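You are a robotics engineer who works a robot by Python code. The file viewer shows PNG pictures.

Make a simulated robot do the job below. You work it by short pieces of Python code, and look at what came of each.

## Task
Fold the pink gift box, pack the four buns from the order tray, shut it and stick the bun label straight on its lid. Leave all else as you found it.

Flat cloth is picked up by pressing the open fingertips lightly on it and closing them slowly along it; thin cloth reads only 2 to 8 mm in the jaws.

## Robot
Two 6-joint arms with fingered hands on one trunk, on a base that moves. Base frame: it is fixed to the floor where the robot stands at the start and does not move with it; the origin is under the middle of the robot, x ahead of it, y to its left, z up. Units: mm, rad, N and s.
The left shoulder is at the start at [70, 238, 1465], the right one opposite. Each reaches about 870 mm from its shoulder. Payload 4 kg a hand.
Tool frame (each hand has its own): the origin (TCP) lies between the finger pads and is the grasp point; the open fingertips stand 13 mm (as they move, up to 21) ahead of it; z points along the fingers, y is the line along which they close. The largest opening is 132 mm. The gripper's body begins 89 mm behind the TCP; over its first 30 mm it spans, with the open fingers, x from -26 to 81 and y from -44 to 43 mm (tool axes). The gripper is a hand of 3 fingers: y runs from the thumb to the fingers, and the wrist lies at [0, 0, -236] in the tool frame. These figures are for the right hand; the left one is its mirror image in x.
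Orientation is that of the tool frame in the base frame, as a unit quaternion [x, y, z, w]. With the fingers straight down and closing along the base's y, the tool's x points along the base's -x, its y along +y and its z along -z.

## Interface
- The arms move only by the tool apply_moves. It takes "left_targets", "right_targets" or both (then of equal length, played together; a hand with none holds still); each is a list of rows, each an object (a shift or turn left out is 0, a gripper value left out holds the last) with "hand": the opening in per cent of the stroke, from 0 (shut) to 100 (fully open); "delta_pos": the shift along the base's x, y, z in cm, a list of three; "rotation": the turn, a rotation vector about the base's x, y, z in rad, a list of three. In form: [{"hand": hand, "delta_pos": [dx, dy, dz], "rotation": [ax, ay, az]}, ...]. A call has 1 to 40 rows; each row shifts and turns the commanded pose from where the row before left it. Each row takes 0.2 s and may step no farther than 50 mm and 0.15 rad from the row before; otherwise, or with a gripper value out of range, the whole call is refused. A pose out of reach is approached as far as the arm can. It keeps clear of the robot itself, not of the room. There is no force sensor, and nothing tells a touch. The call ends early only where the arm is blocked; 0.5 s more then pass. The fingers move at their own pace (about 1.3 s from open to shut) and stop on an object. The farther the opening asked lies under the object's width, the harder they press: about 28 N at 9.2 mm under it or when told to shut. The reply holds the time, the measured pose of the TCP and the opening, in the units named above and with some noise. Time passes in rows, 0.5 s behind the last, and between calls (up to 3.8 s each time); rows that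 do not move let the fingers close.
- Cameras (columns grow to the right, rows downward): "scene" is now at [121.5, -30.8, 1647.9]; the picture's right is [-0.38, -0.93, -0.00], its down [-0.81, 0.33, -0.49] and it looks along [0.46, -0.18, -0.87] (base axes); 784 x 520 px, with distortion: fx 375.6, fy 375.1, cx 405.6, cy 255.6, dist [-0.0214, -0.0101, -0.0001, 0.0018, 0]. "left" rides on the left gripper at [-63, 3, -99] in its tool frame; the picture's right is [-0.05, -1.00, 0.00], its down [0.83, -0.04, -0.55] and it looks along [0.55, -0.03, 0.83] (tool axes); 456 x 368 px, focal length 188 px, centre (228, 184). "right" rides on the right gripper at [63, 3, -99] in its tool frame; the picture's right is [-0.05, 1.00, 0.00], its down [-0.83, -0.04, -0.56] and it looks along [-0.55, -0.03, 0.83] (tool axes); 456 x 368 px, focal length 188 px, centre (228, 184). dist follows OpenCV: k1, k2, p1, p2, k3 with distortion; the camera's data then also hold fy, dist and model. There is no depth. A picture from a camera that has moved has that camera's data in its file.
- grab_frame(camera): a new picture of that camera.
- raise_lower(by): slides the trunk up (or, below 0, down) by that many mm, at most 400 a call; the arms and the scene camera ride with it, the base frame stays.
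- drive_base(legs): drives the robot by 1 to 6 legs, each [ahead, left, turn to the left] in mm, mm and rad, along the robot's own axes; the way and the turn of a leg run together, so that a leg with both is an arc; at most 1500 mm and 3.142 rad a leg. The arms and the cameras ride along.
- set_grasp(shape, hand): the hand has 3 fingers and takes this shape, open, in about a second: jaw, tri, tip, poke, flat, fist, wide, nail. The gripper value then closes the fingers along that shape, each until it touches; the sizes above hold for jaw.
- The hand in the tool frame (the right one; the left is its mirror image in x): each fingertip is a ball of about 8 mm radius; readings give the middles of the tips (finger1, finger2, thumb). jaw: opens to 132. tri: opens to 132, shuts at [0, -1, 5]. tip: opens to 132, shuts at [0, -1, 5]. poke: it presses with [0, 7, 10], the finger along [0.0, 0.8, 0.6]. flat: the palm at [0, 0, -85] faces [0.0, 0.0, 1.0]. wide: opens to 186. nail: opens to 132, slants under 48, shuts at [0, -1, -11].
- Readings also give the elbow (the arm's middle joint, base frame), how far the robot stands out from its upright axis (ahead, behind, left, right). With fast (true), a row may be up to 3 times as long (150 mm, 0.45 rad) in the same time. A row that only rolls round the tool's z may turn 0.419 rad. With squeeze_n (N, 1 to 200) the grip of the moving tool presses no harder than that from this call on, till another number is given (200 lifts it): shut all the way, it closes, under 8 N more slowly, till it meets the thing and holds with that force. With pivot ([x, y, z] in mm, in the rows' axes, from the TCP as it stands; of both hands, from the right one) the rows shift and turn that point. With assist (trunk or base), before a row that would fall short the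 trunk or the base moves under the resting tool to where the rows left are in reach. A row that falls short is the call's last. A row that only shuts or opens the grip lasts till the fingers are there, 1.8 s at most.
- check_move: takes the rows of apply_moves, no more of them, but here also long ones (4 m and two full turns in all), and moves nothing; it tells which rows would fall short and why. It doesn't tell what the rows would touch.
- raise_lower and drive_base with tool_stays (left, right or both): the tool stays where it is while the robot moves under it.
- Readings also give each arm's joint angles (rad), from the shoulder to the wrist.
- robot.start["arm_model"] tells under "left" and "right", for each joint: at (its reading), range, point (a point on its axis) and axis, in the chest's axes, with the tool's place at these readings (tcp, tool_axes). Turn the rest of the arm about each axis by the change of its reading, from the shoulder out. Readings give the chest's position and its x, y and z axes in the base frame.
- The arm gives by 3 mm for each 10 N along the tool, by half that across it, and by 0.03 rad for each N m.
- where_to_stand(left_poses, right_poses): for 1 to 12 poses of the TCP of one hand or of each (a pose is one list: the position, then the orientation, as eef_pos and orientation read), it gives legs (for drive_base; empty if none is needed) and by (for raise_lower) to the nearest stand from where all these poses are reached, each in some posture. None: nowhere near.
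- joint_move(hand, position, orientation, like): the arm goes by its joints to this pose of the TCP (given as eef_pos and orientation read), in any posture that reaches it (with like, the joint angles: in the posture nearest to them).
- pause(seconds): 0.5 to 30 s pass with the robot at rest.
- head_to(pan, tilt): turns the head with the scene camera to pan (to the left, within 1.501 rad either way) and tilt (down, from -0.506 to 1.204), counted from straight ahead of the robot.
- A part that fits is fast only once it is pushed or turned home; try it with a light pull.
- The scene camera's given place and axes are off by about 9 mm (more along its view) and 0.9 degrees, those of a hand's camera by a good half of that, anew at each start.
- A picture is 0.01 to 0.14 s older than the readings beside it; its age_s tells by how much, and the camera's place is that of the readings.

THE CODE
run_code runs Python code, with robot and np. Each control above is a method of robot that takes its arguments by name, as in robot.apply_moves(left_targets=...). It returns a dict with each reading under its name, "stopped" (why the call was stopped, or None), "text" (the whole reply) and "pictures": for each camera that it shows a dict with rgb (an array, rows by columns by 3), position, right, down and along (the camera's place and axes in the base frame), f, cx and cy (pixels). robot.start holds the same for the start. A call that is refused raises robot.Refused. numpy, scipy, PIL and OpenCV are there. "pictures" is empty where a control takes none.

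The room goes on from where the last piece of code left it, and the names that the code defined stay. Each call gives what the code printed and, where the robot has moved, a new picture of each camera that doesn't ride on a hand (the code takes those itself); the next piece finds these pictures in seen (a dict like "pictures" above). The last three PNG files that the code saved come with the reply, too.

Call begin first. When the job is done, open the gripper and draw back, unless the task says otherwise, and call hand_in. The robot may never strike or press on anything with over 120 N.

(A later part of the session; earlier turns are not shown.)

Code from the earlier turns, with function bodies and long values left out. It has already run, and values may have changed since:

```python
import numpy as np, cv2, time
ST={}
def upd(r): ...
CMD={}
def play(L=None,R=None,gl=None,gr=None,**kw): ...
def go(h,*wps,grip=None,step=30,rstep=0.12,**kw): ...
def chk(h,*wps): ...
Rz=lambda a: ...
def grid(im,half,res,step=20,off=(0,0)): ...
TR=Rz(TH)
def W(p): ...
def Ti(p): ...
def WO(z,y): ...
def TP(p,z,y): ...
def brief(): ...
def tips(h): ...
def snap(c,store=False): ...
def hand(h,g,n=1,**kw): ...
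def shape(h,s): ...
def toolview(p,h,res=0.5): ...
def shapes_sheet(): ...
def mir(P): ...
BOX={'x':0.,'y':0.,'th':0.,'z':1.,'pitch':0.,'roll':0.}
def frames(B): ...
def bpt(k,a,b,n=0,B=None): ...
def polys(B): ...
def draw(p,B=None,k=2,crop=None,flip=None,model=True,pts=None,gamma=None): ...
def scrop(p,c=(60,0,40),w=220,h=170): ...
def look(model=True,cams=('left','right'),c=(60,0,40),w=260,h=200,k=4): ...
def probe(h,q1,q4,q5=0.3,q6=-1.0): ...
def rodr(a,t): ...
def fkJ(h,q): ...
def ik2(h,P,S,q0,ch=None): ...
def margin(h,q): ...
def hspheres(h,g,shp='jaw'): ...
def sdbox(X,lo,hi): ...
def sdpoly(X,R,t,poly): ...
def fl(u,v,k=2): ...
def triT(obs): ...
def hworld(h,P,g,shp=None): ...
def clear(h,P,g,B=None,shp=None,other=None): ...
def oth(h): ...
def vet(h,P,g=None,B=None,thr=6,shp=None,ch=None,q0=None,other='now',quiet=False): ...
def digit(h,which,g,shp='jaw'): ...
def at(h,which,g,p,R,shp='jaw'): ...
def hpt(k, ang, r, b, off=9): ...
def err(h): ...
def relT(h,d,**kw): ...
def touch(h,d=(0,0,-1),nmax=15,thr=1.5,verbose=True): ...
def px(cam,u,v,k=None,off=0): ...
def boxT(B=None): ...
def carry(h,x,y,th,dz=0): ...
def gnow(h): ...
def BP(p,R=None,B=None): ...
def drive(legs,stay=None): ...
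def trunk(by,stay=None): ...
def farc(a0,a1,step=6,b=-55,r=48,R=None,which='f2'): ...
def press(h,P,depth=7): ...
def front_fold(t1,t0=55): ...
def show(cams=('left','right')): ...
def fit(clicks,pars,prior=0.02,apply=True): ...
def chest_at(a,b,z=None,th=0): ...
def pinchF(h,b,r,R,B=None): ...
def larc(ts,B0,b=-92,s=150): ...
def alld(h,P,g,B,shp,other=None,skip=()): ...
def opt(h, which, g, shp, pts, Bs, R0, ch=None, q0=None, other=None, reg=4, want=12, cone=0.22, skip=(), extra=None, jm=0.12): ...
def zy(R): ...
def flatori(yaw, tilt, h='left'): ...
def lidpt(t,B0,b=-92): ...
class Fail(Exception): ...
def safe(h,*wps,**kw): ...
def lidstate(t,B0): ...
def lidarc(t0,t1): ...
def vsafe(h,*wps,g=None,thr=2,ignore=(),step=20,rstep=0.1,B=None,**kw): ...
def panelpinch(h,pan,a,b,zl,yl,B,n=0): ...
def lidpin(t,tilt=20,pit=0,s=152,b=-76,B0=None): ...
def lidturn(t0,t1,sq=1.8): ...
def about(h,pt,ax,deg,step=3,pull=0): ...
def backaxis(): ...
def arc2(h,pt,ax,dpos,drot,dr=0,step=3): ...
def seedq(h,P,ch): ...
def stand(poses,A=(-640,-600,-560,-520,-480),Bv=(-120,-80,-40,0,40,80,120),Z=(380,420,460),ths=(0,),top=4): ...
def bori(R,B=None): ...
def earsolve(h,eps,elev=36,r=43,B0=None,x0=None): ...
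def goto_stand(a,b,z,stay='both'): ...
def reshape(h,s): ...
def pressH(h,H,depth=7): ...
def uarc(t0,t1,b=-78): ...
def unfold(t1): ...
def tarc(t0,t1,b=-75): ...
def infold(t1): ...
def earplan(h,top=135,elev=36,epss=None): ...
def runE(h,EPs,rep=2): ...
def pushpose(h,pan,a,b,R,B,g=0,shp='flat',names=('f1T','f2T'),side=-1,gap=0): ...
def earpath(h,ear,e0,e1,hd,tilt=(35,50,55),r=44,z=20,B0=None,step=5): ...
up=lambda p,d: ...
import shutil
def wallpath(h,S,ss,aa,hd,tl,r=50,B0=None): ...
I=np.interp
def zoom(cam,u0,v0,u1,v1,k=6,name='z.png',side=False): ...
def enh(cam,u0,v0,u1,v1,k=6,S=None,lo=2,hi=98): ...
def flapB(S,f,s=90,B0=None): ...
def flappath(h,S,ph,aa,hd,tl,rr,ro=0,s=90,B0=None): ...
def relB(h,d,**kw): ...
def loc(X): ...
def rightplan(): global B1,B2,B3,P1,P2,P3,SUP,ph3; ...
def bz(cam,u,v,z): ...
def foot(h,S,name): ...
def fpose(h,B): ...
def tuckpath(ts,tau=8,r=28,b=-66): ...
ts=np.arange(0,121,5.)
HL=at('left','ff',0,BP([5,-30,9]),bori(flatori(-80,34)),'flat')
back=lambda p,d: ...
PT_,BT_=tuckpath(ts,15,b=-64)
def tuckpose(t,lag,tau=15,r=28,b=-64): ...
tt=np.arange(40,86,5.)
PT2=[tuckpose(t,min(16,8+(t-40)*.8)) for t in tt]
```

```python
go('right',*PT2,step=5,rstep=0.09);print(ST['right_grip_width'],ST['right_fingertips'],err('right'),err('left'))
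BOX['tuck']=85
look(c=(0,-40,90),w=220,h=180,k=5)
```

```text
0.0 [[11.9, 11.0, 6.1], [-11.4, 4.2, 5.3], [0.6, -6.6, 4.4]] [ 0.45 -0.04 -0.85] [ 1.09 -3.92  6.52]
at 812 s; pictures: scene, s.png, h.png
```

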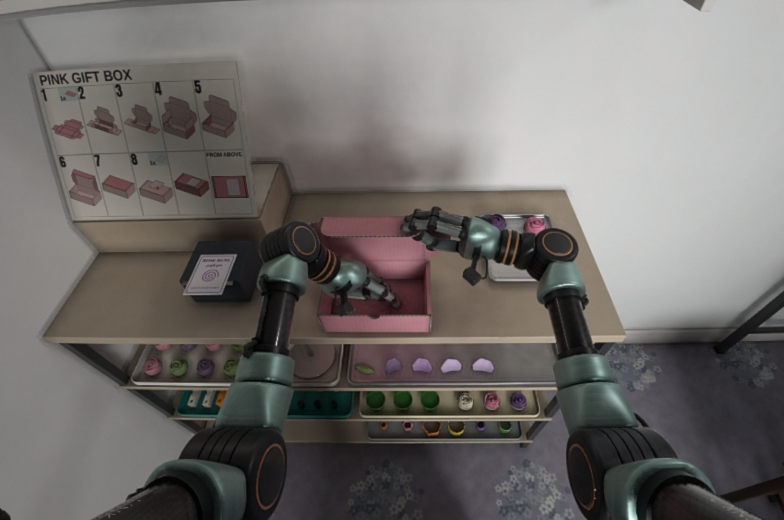

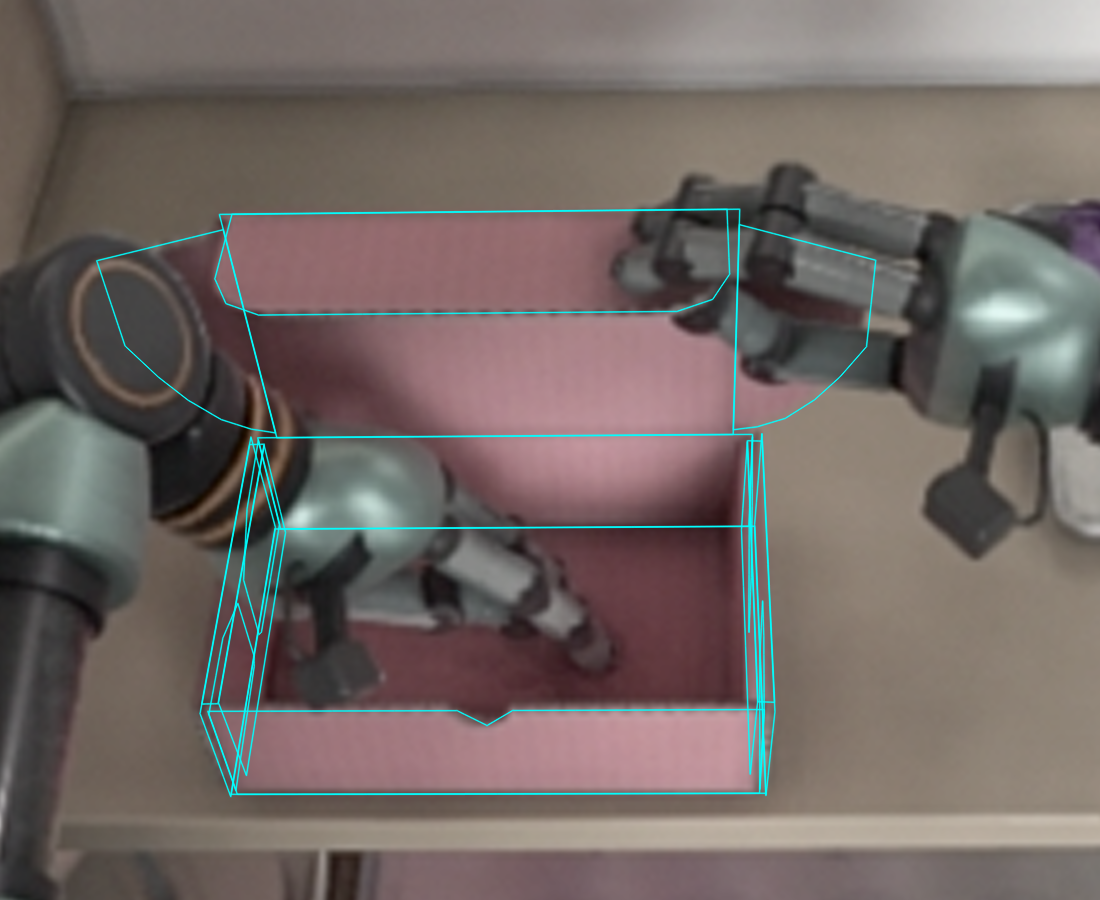

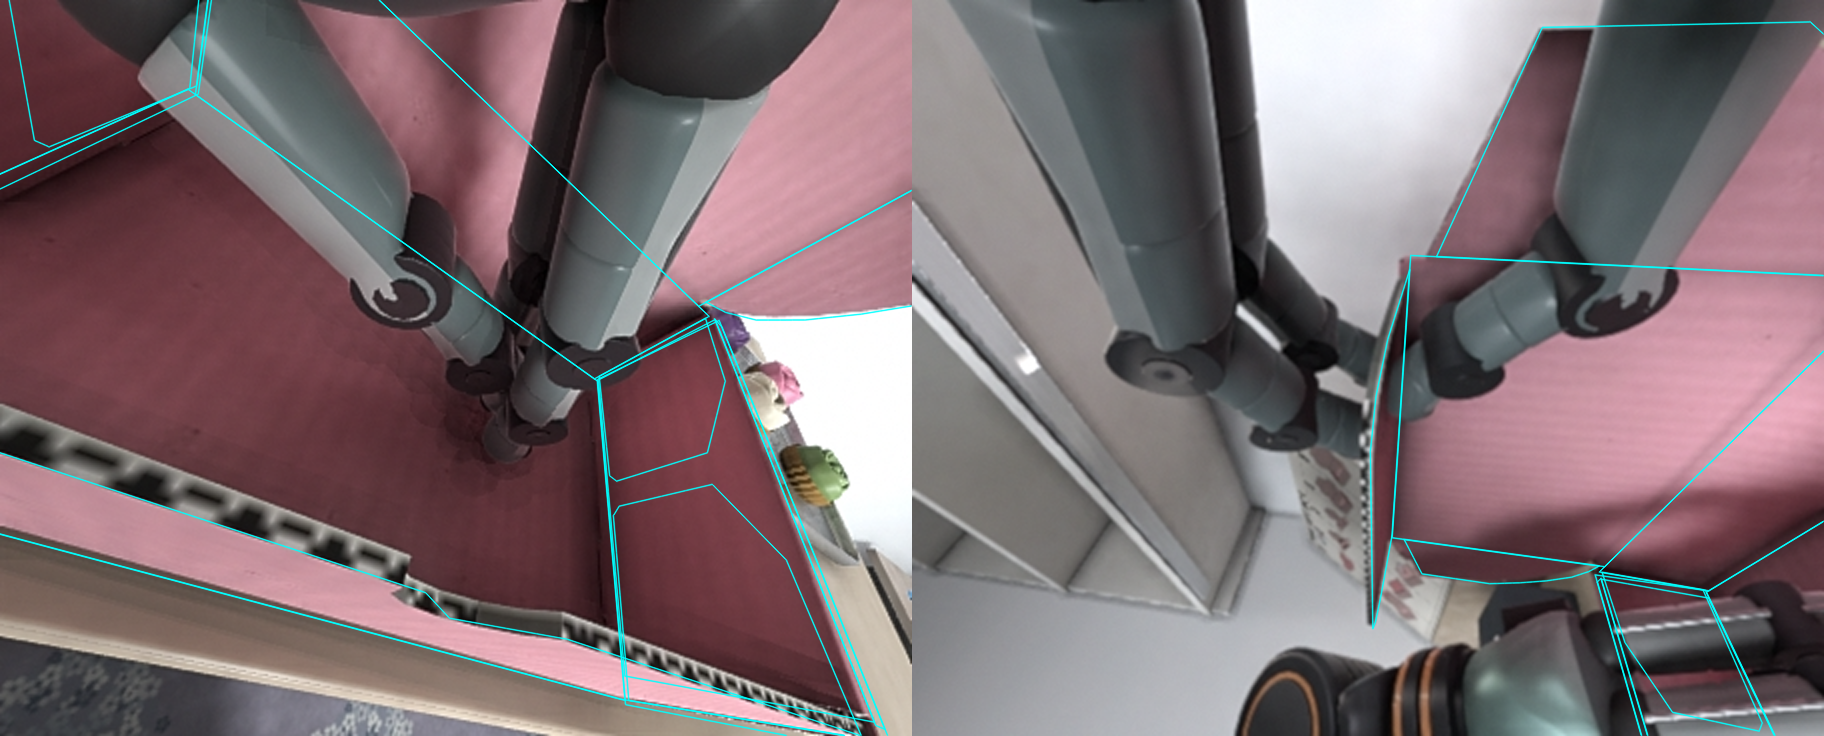

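```python
go('right',*[tuckpose(t,16) for t in (90,95,100)],step=5,rstep=0.09);hand('right',None,2)
go('right',*[tuckpose(t,I(t,[58,100],[3,16])) for t in np.arange(95,57,-4.6)],step=5,rstep=0.1)
hand('right',22,n=2)
BOX['tuck']=58
vsafe('right',back(CMD['right'],45),back(CMD['right'],100),thr=0)
look(c=(0,-40,90),w=220,h=180,k=5)
```

```text
right n 6 ikerr 0.0 margin [1.54 0.22 1.04 1.24 0.61 2.22] dq 0.05 qend [ 0.38  0.25  1.48  1.63 -1.4  -0.76] {}
at 822 s; pictures: scene, s.png, h.png
```

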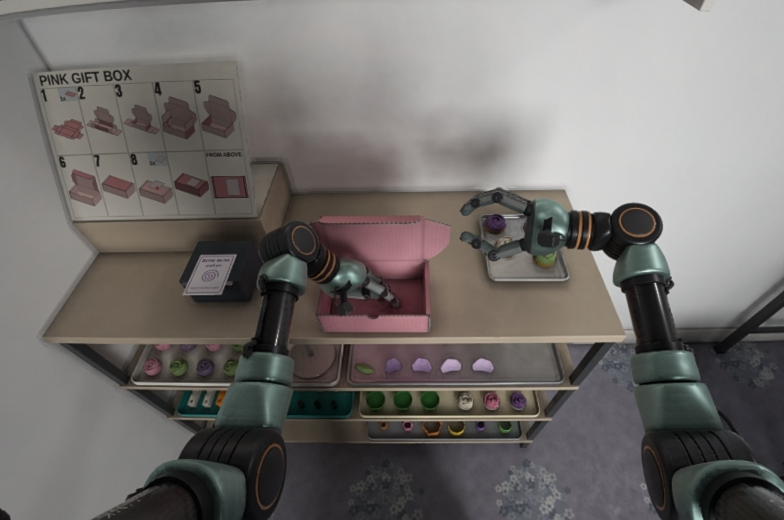

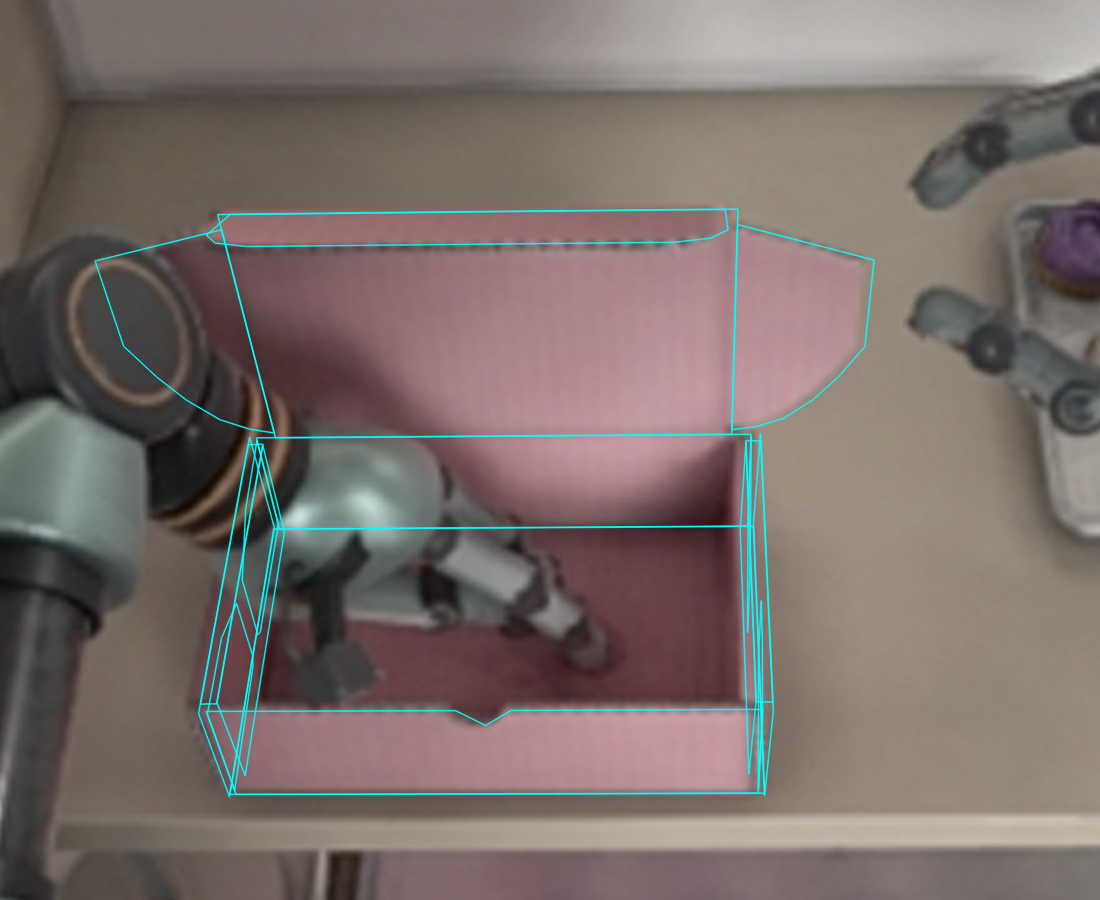

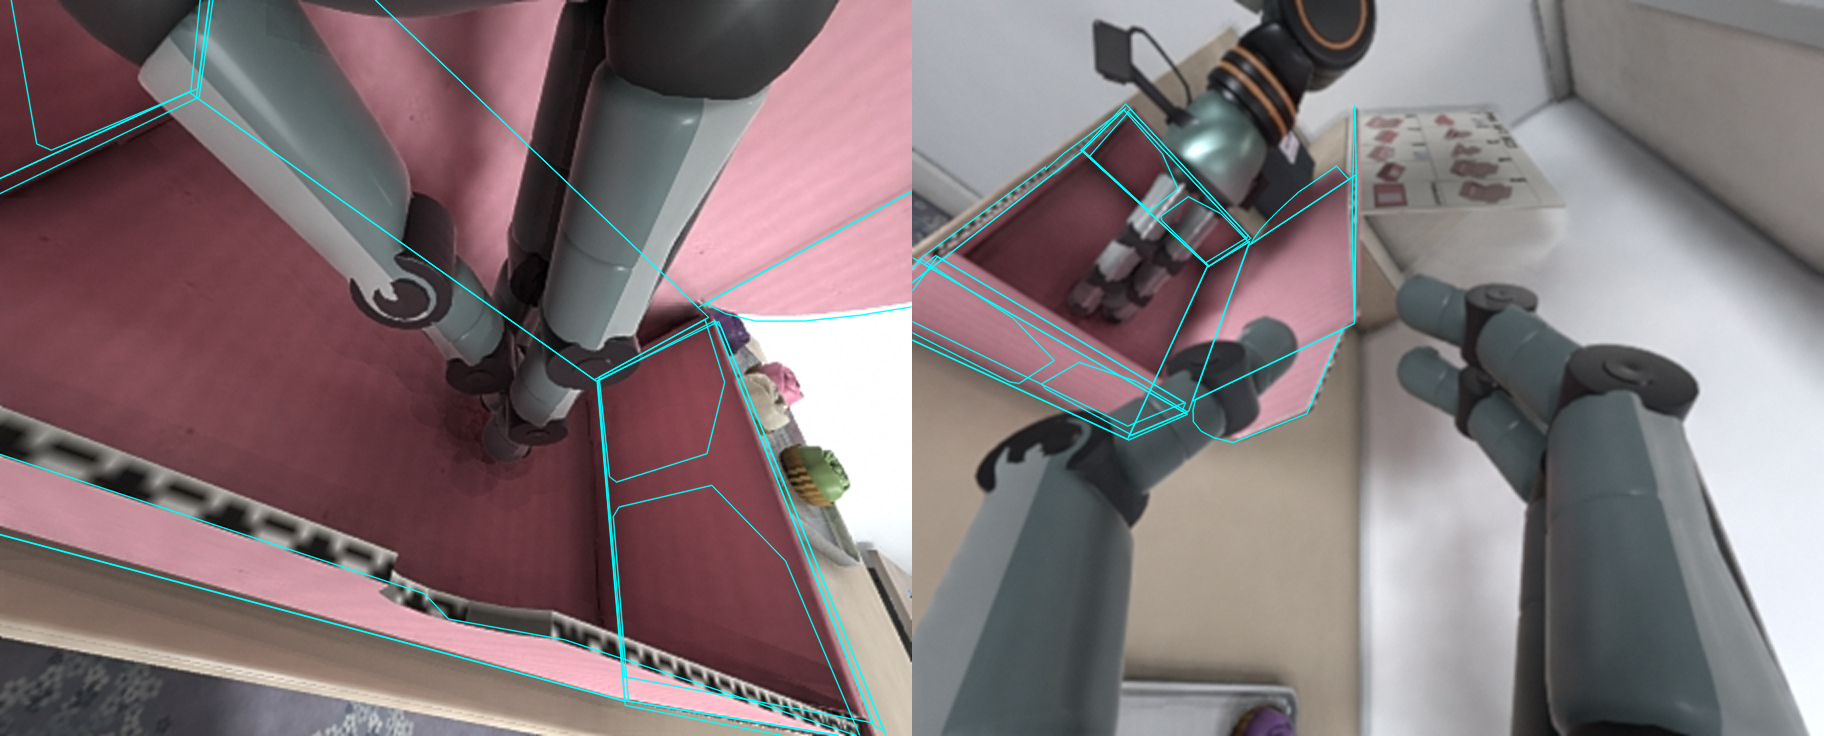

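```python
BOX['y']+=2
def wingpinch(h,w,f=0.78,r=38,a=203):
    S='R' if h=='right' else 'L';k=1 if S=='L' else -1;pan='w'+S
    p1=panelpinch(h,pan,a,k*(92.5+r),[-0.15,-k,0],[0,0,-1],dict(BOX,**{pan:w}));p2=panelpinch(h,pan,a,k*(92.5+r),[-0.15,-k,0],[0,0,-1],dict(BOX,**{pan:w*f}))
    c=p1[0]+p1[1].apply([0,0,4.5]);return (c-p2[1].apply([0,0,4.5]),p2[1])
ws=np.arange(4,66,5.);PW=[wingpinch('right',w) for w in ws]
vet('right',PW,2,B=[dict(BOX,wR=w) for w in ws],thr=12);print(chk('right',back(PW[0],60),*PW)[:40])
vsafe('right',back(PW[0],70),back(PW[0],30),PW[0],thr=3)
hand('right',0,n=2,squeeze_n=14)
play(R=PW[1:]);print(ST['right_fingertips'],err('right'),err('left'))
BOX['wR']=64
look(c=(0,-60,90),w=220,h=180,k=5)
```

```text
right n 13 ikerr 0.0 margin [1.14 0.02 0.42 1.34 0.43 2.54] dq 0.17 qend [-0.01 -0.15  1.8   0.98 -0.81  0.46] {'wR': (-7.0, 'thT', 12)}
every row is in reach
right fingertips a
right n 15 ikerr 0.2 margin [1.56 0.4  0.39 1.24 0.34 2.32] dq 0.11 qend [ 0.71  0.12  0.77  1.51 -1.58 -0.09] {}
[[11.8, 8.6, 5.0], [-12.1, 8.9, 5.0], [0.0, -5.5, 4.2]] [ 1.65 -1.02 -2.14] [-0.74 -1.48  7.32]
at 830 s; pictures: scene, s.png, h.png
```

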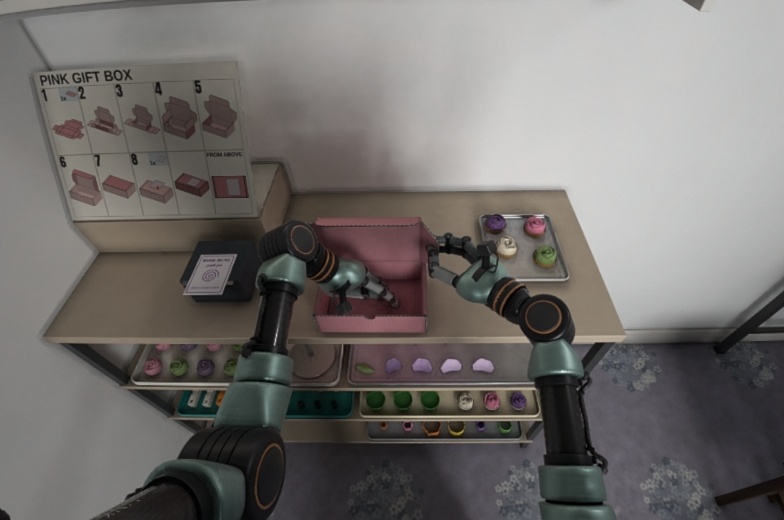

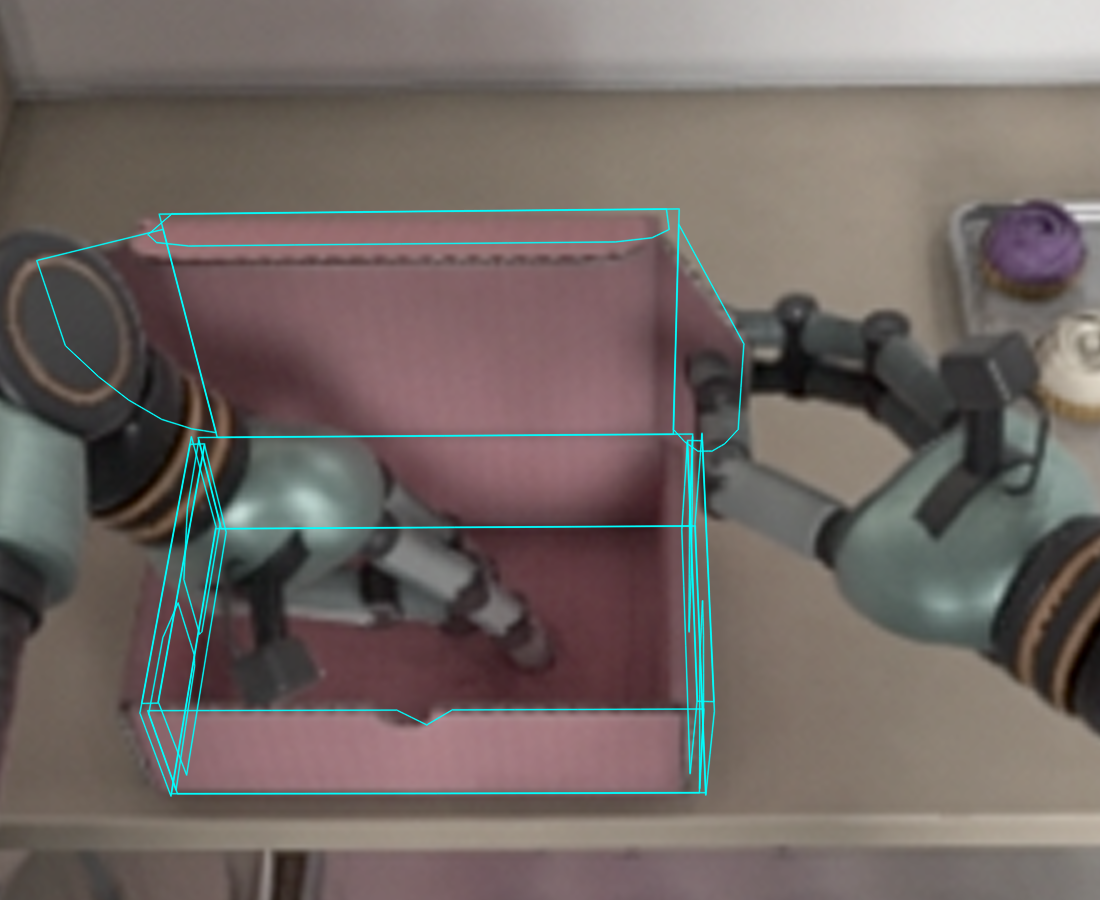

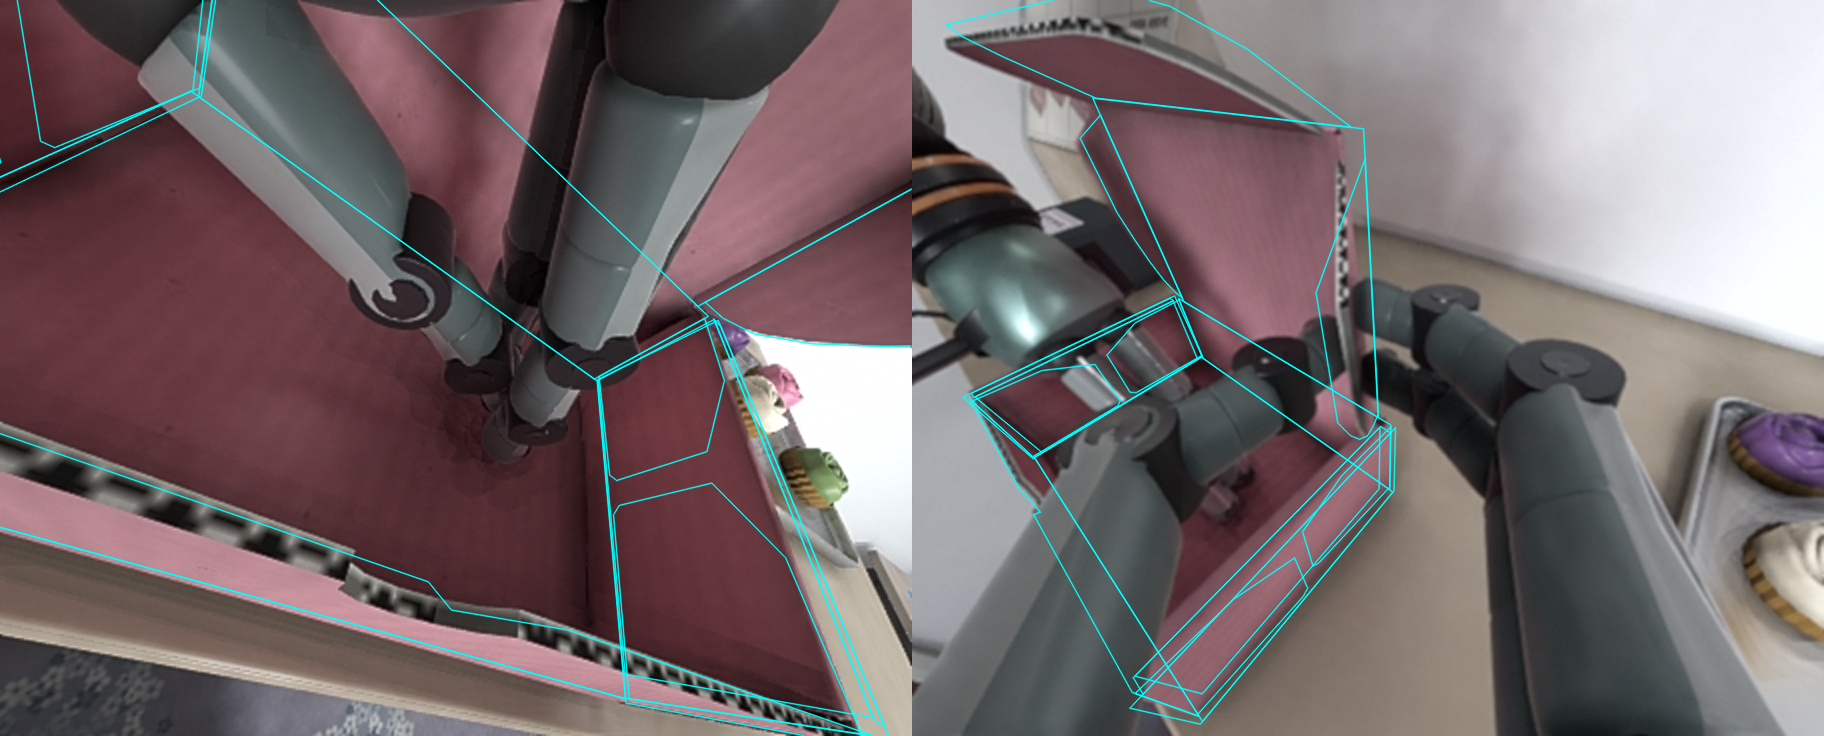

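```python
BOX['y']+=7
go('right',*[wingpinch('right',w) for w in (52,45,38,30,22)],step=5,rstep=0.1)
hand('right',22,n=2,squeeze_n=200)
BOX['wR']=20
vsafe('right',back(CMD['right'],30),(CMD['right'][0]+TR.apply([-20,-110,20]),flatori(80,80)*Rz(np.radians(60))),thr=0)
reshape('right','flat')
print(loc(tips('left')),ST['left_fingertips'],err('left'))
look(c=(0,-40,90),w=220,h=180,k=5)
```

```text
right n 8 ikerr 0.0 margin [1.54 0.32 0.79 1.16 0.46 2.57] dq 0.1 qend [ 0.49  0.35  1.14  1.7  -1.55 -0.43] {}
[[ -7.87 -45.43  13.96]
 [ 13.16 -27.84   7.96]
 [  2.94 -34.72  27.25]] [[-12.5, 23.1, 16.3], [11.2, 8.3, 13.7], [0.2, 23.5, 0.6]] [-0.51 -1.76  7.62]
at 839 s; pictures: scene, s.png, h.png
```

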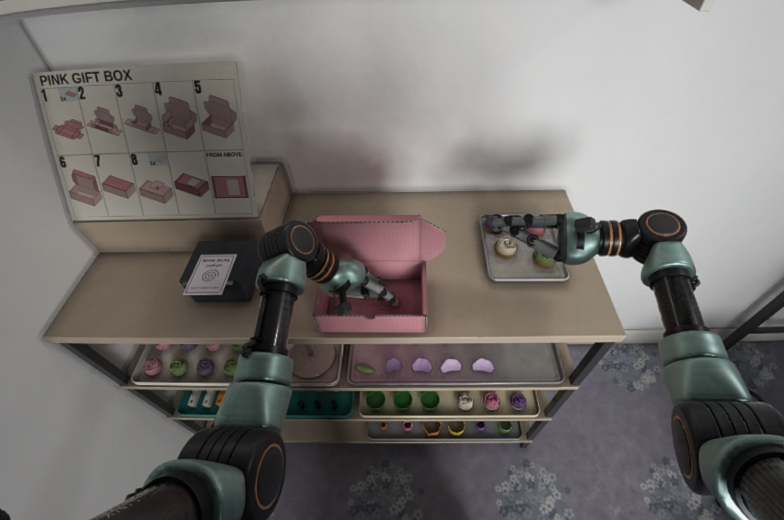

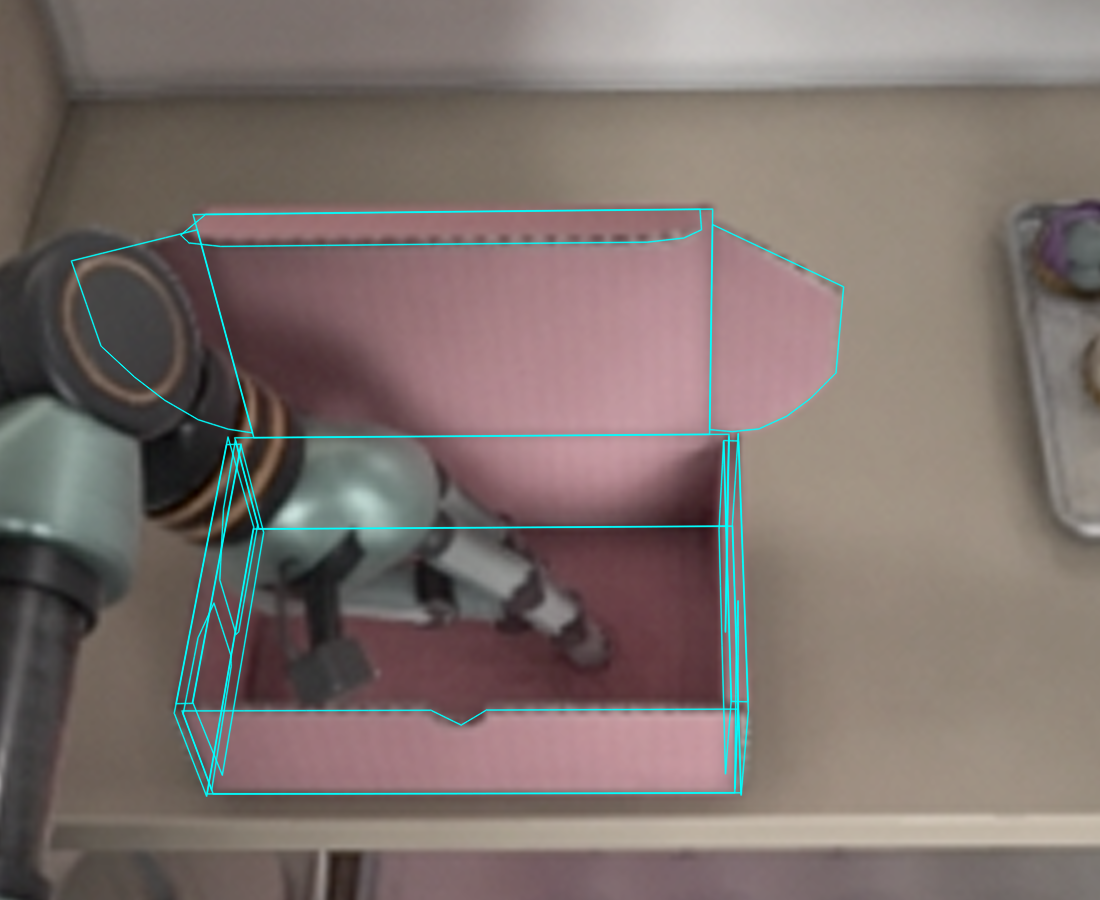

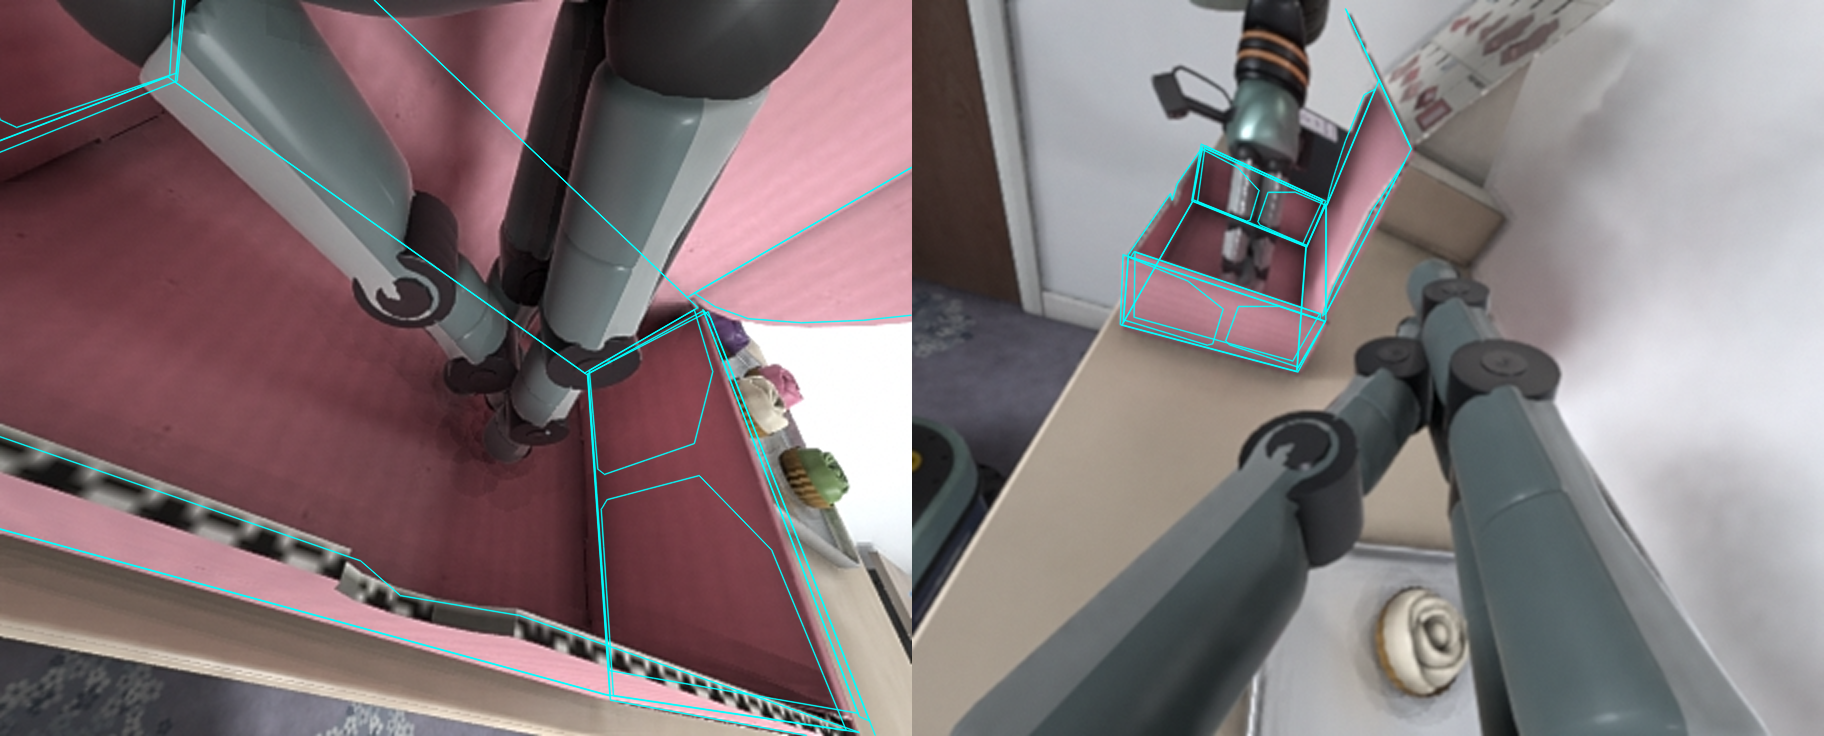

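```python
def wingpath(h,ws,r=39,a=186,lean=5):
    S='R' if h=='right' else 'L';k=1 if S=='L' else -1;pan='w'+S;P=[];Bs=[]
    for w in ws:
        B=dict(BOX,**{pan:w});B['lid']=BOX['lid']+lean*I(w,[20,45,70,95],[0,1,0.8,0])
        P.append(pushpose(h,pan,a,k*(92.5+r),bori(flatori(-k*I(w,[0,90],[88,84]),62)),B));B=dict(B);B[pan]=max(w,BOX[pan]);Bs.append(B)
    return P,Bs
BOX['wR']=19
ws=np.arange(5,101,5.);PW,BW=wingpath('right',ws)
vet('right',PW,0,B=BW,thr=12);print(chk('right',*PW)[:30])
vsafe('right',up(PW[0],[12,-45,10]),up(PW[0],[6,0,0]),PW[0],thr=3)
play(R=PW[1:14]);BOX['wR']=70;print(err('right'),err('left'))
look(c=(0,-40,90),w=220,h=180,k=5)
```

```text
right n 20 ikerr 0.2 margin [1.64 0.25 0.38 1.68 0.4  1.39] dq 0.05 qend [ 0.49  0.05  1.27  1.11 -1.57 -1.35] {'wR': (-0.0, 'f1T', 3)}
every row is in reach
right fi
right n 16 ikerr 0.0 margin [1.68 0.41 0.19 1.2  0.34 1.3 ] dq 0.11 qend [ 0.81  0.1   0.72  1.15 -1.58 -1.61] {}
[ 1.1   0.17 -0.97] [-0.68 -0.97  7.22]
at 846 s; pictures: scene, s.png, h.png
```

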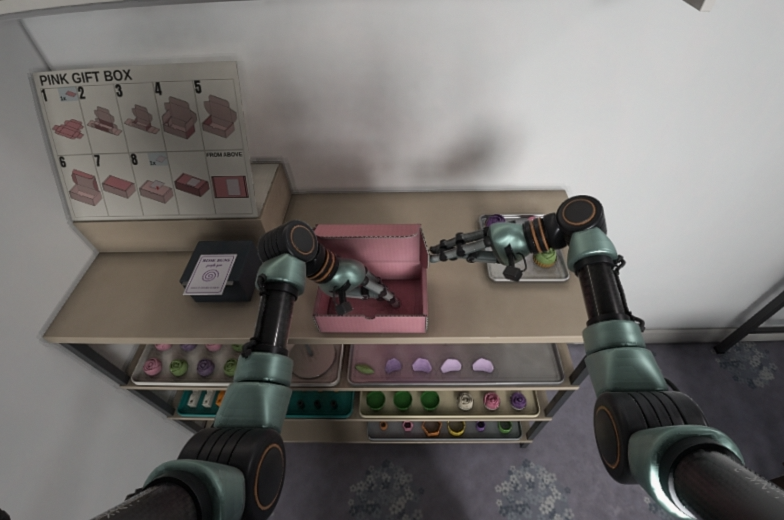

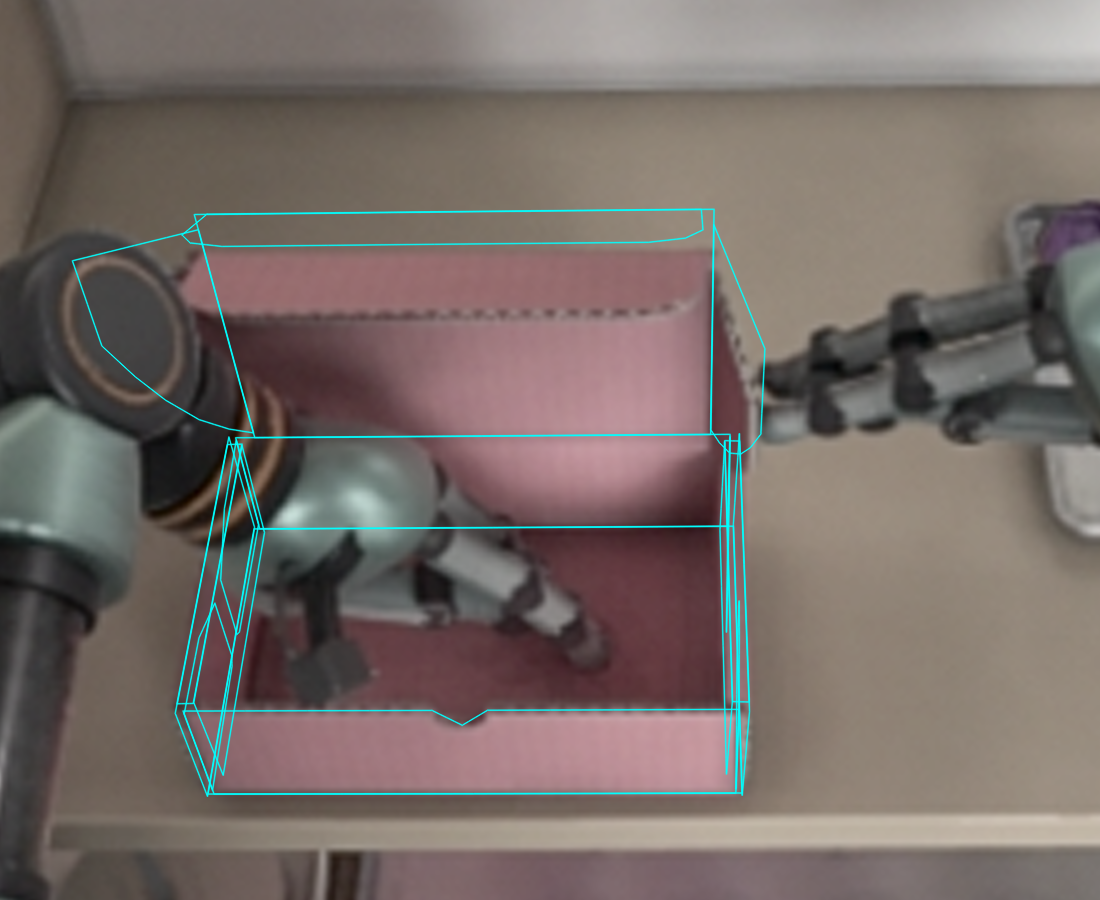

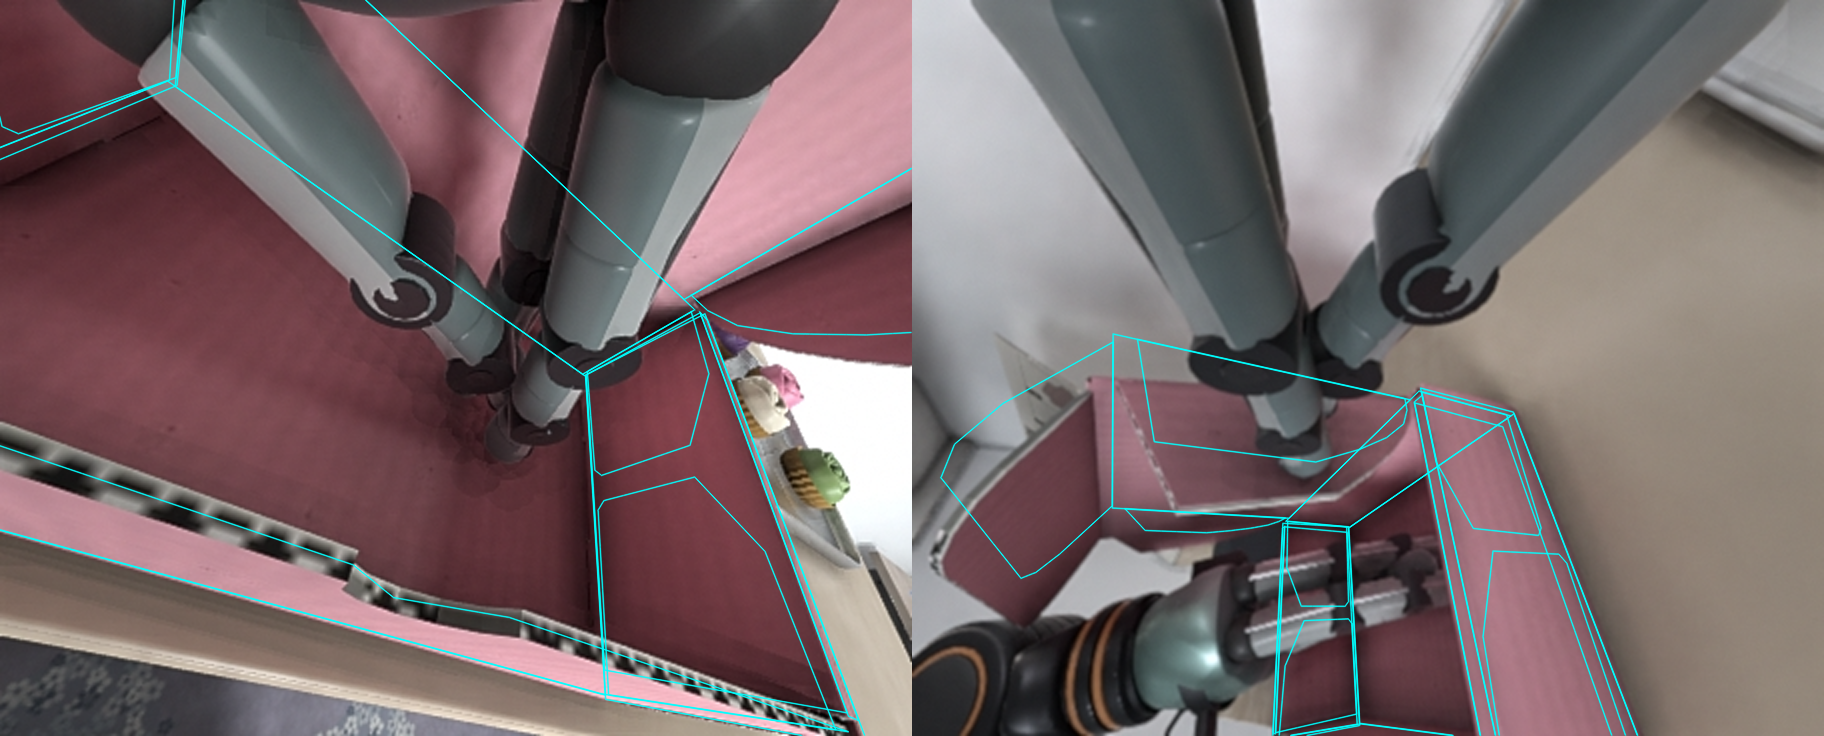

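```python
play(R=PW[14:]);BOX['wR']=100;print(err('right'),err('left'))
look(c=(0,-40,90),w=220,h=180,k=5,cams=('right',))
shutil.copy('s.png','s0.png')
play(R=PW[8:19][::-1]);relT('right',[5,-25,0])
BOX['wR']=58
look(c=(0,-40,90),w=220,h=180,k=5)
```

```text
[ 0.32 -2.52 -0.19] [-0.54 -1.46  7.42]
at 851 s; pictures: scene, s0.png, s.png, h.png
```

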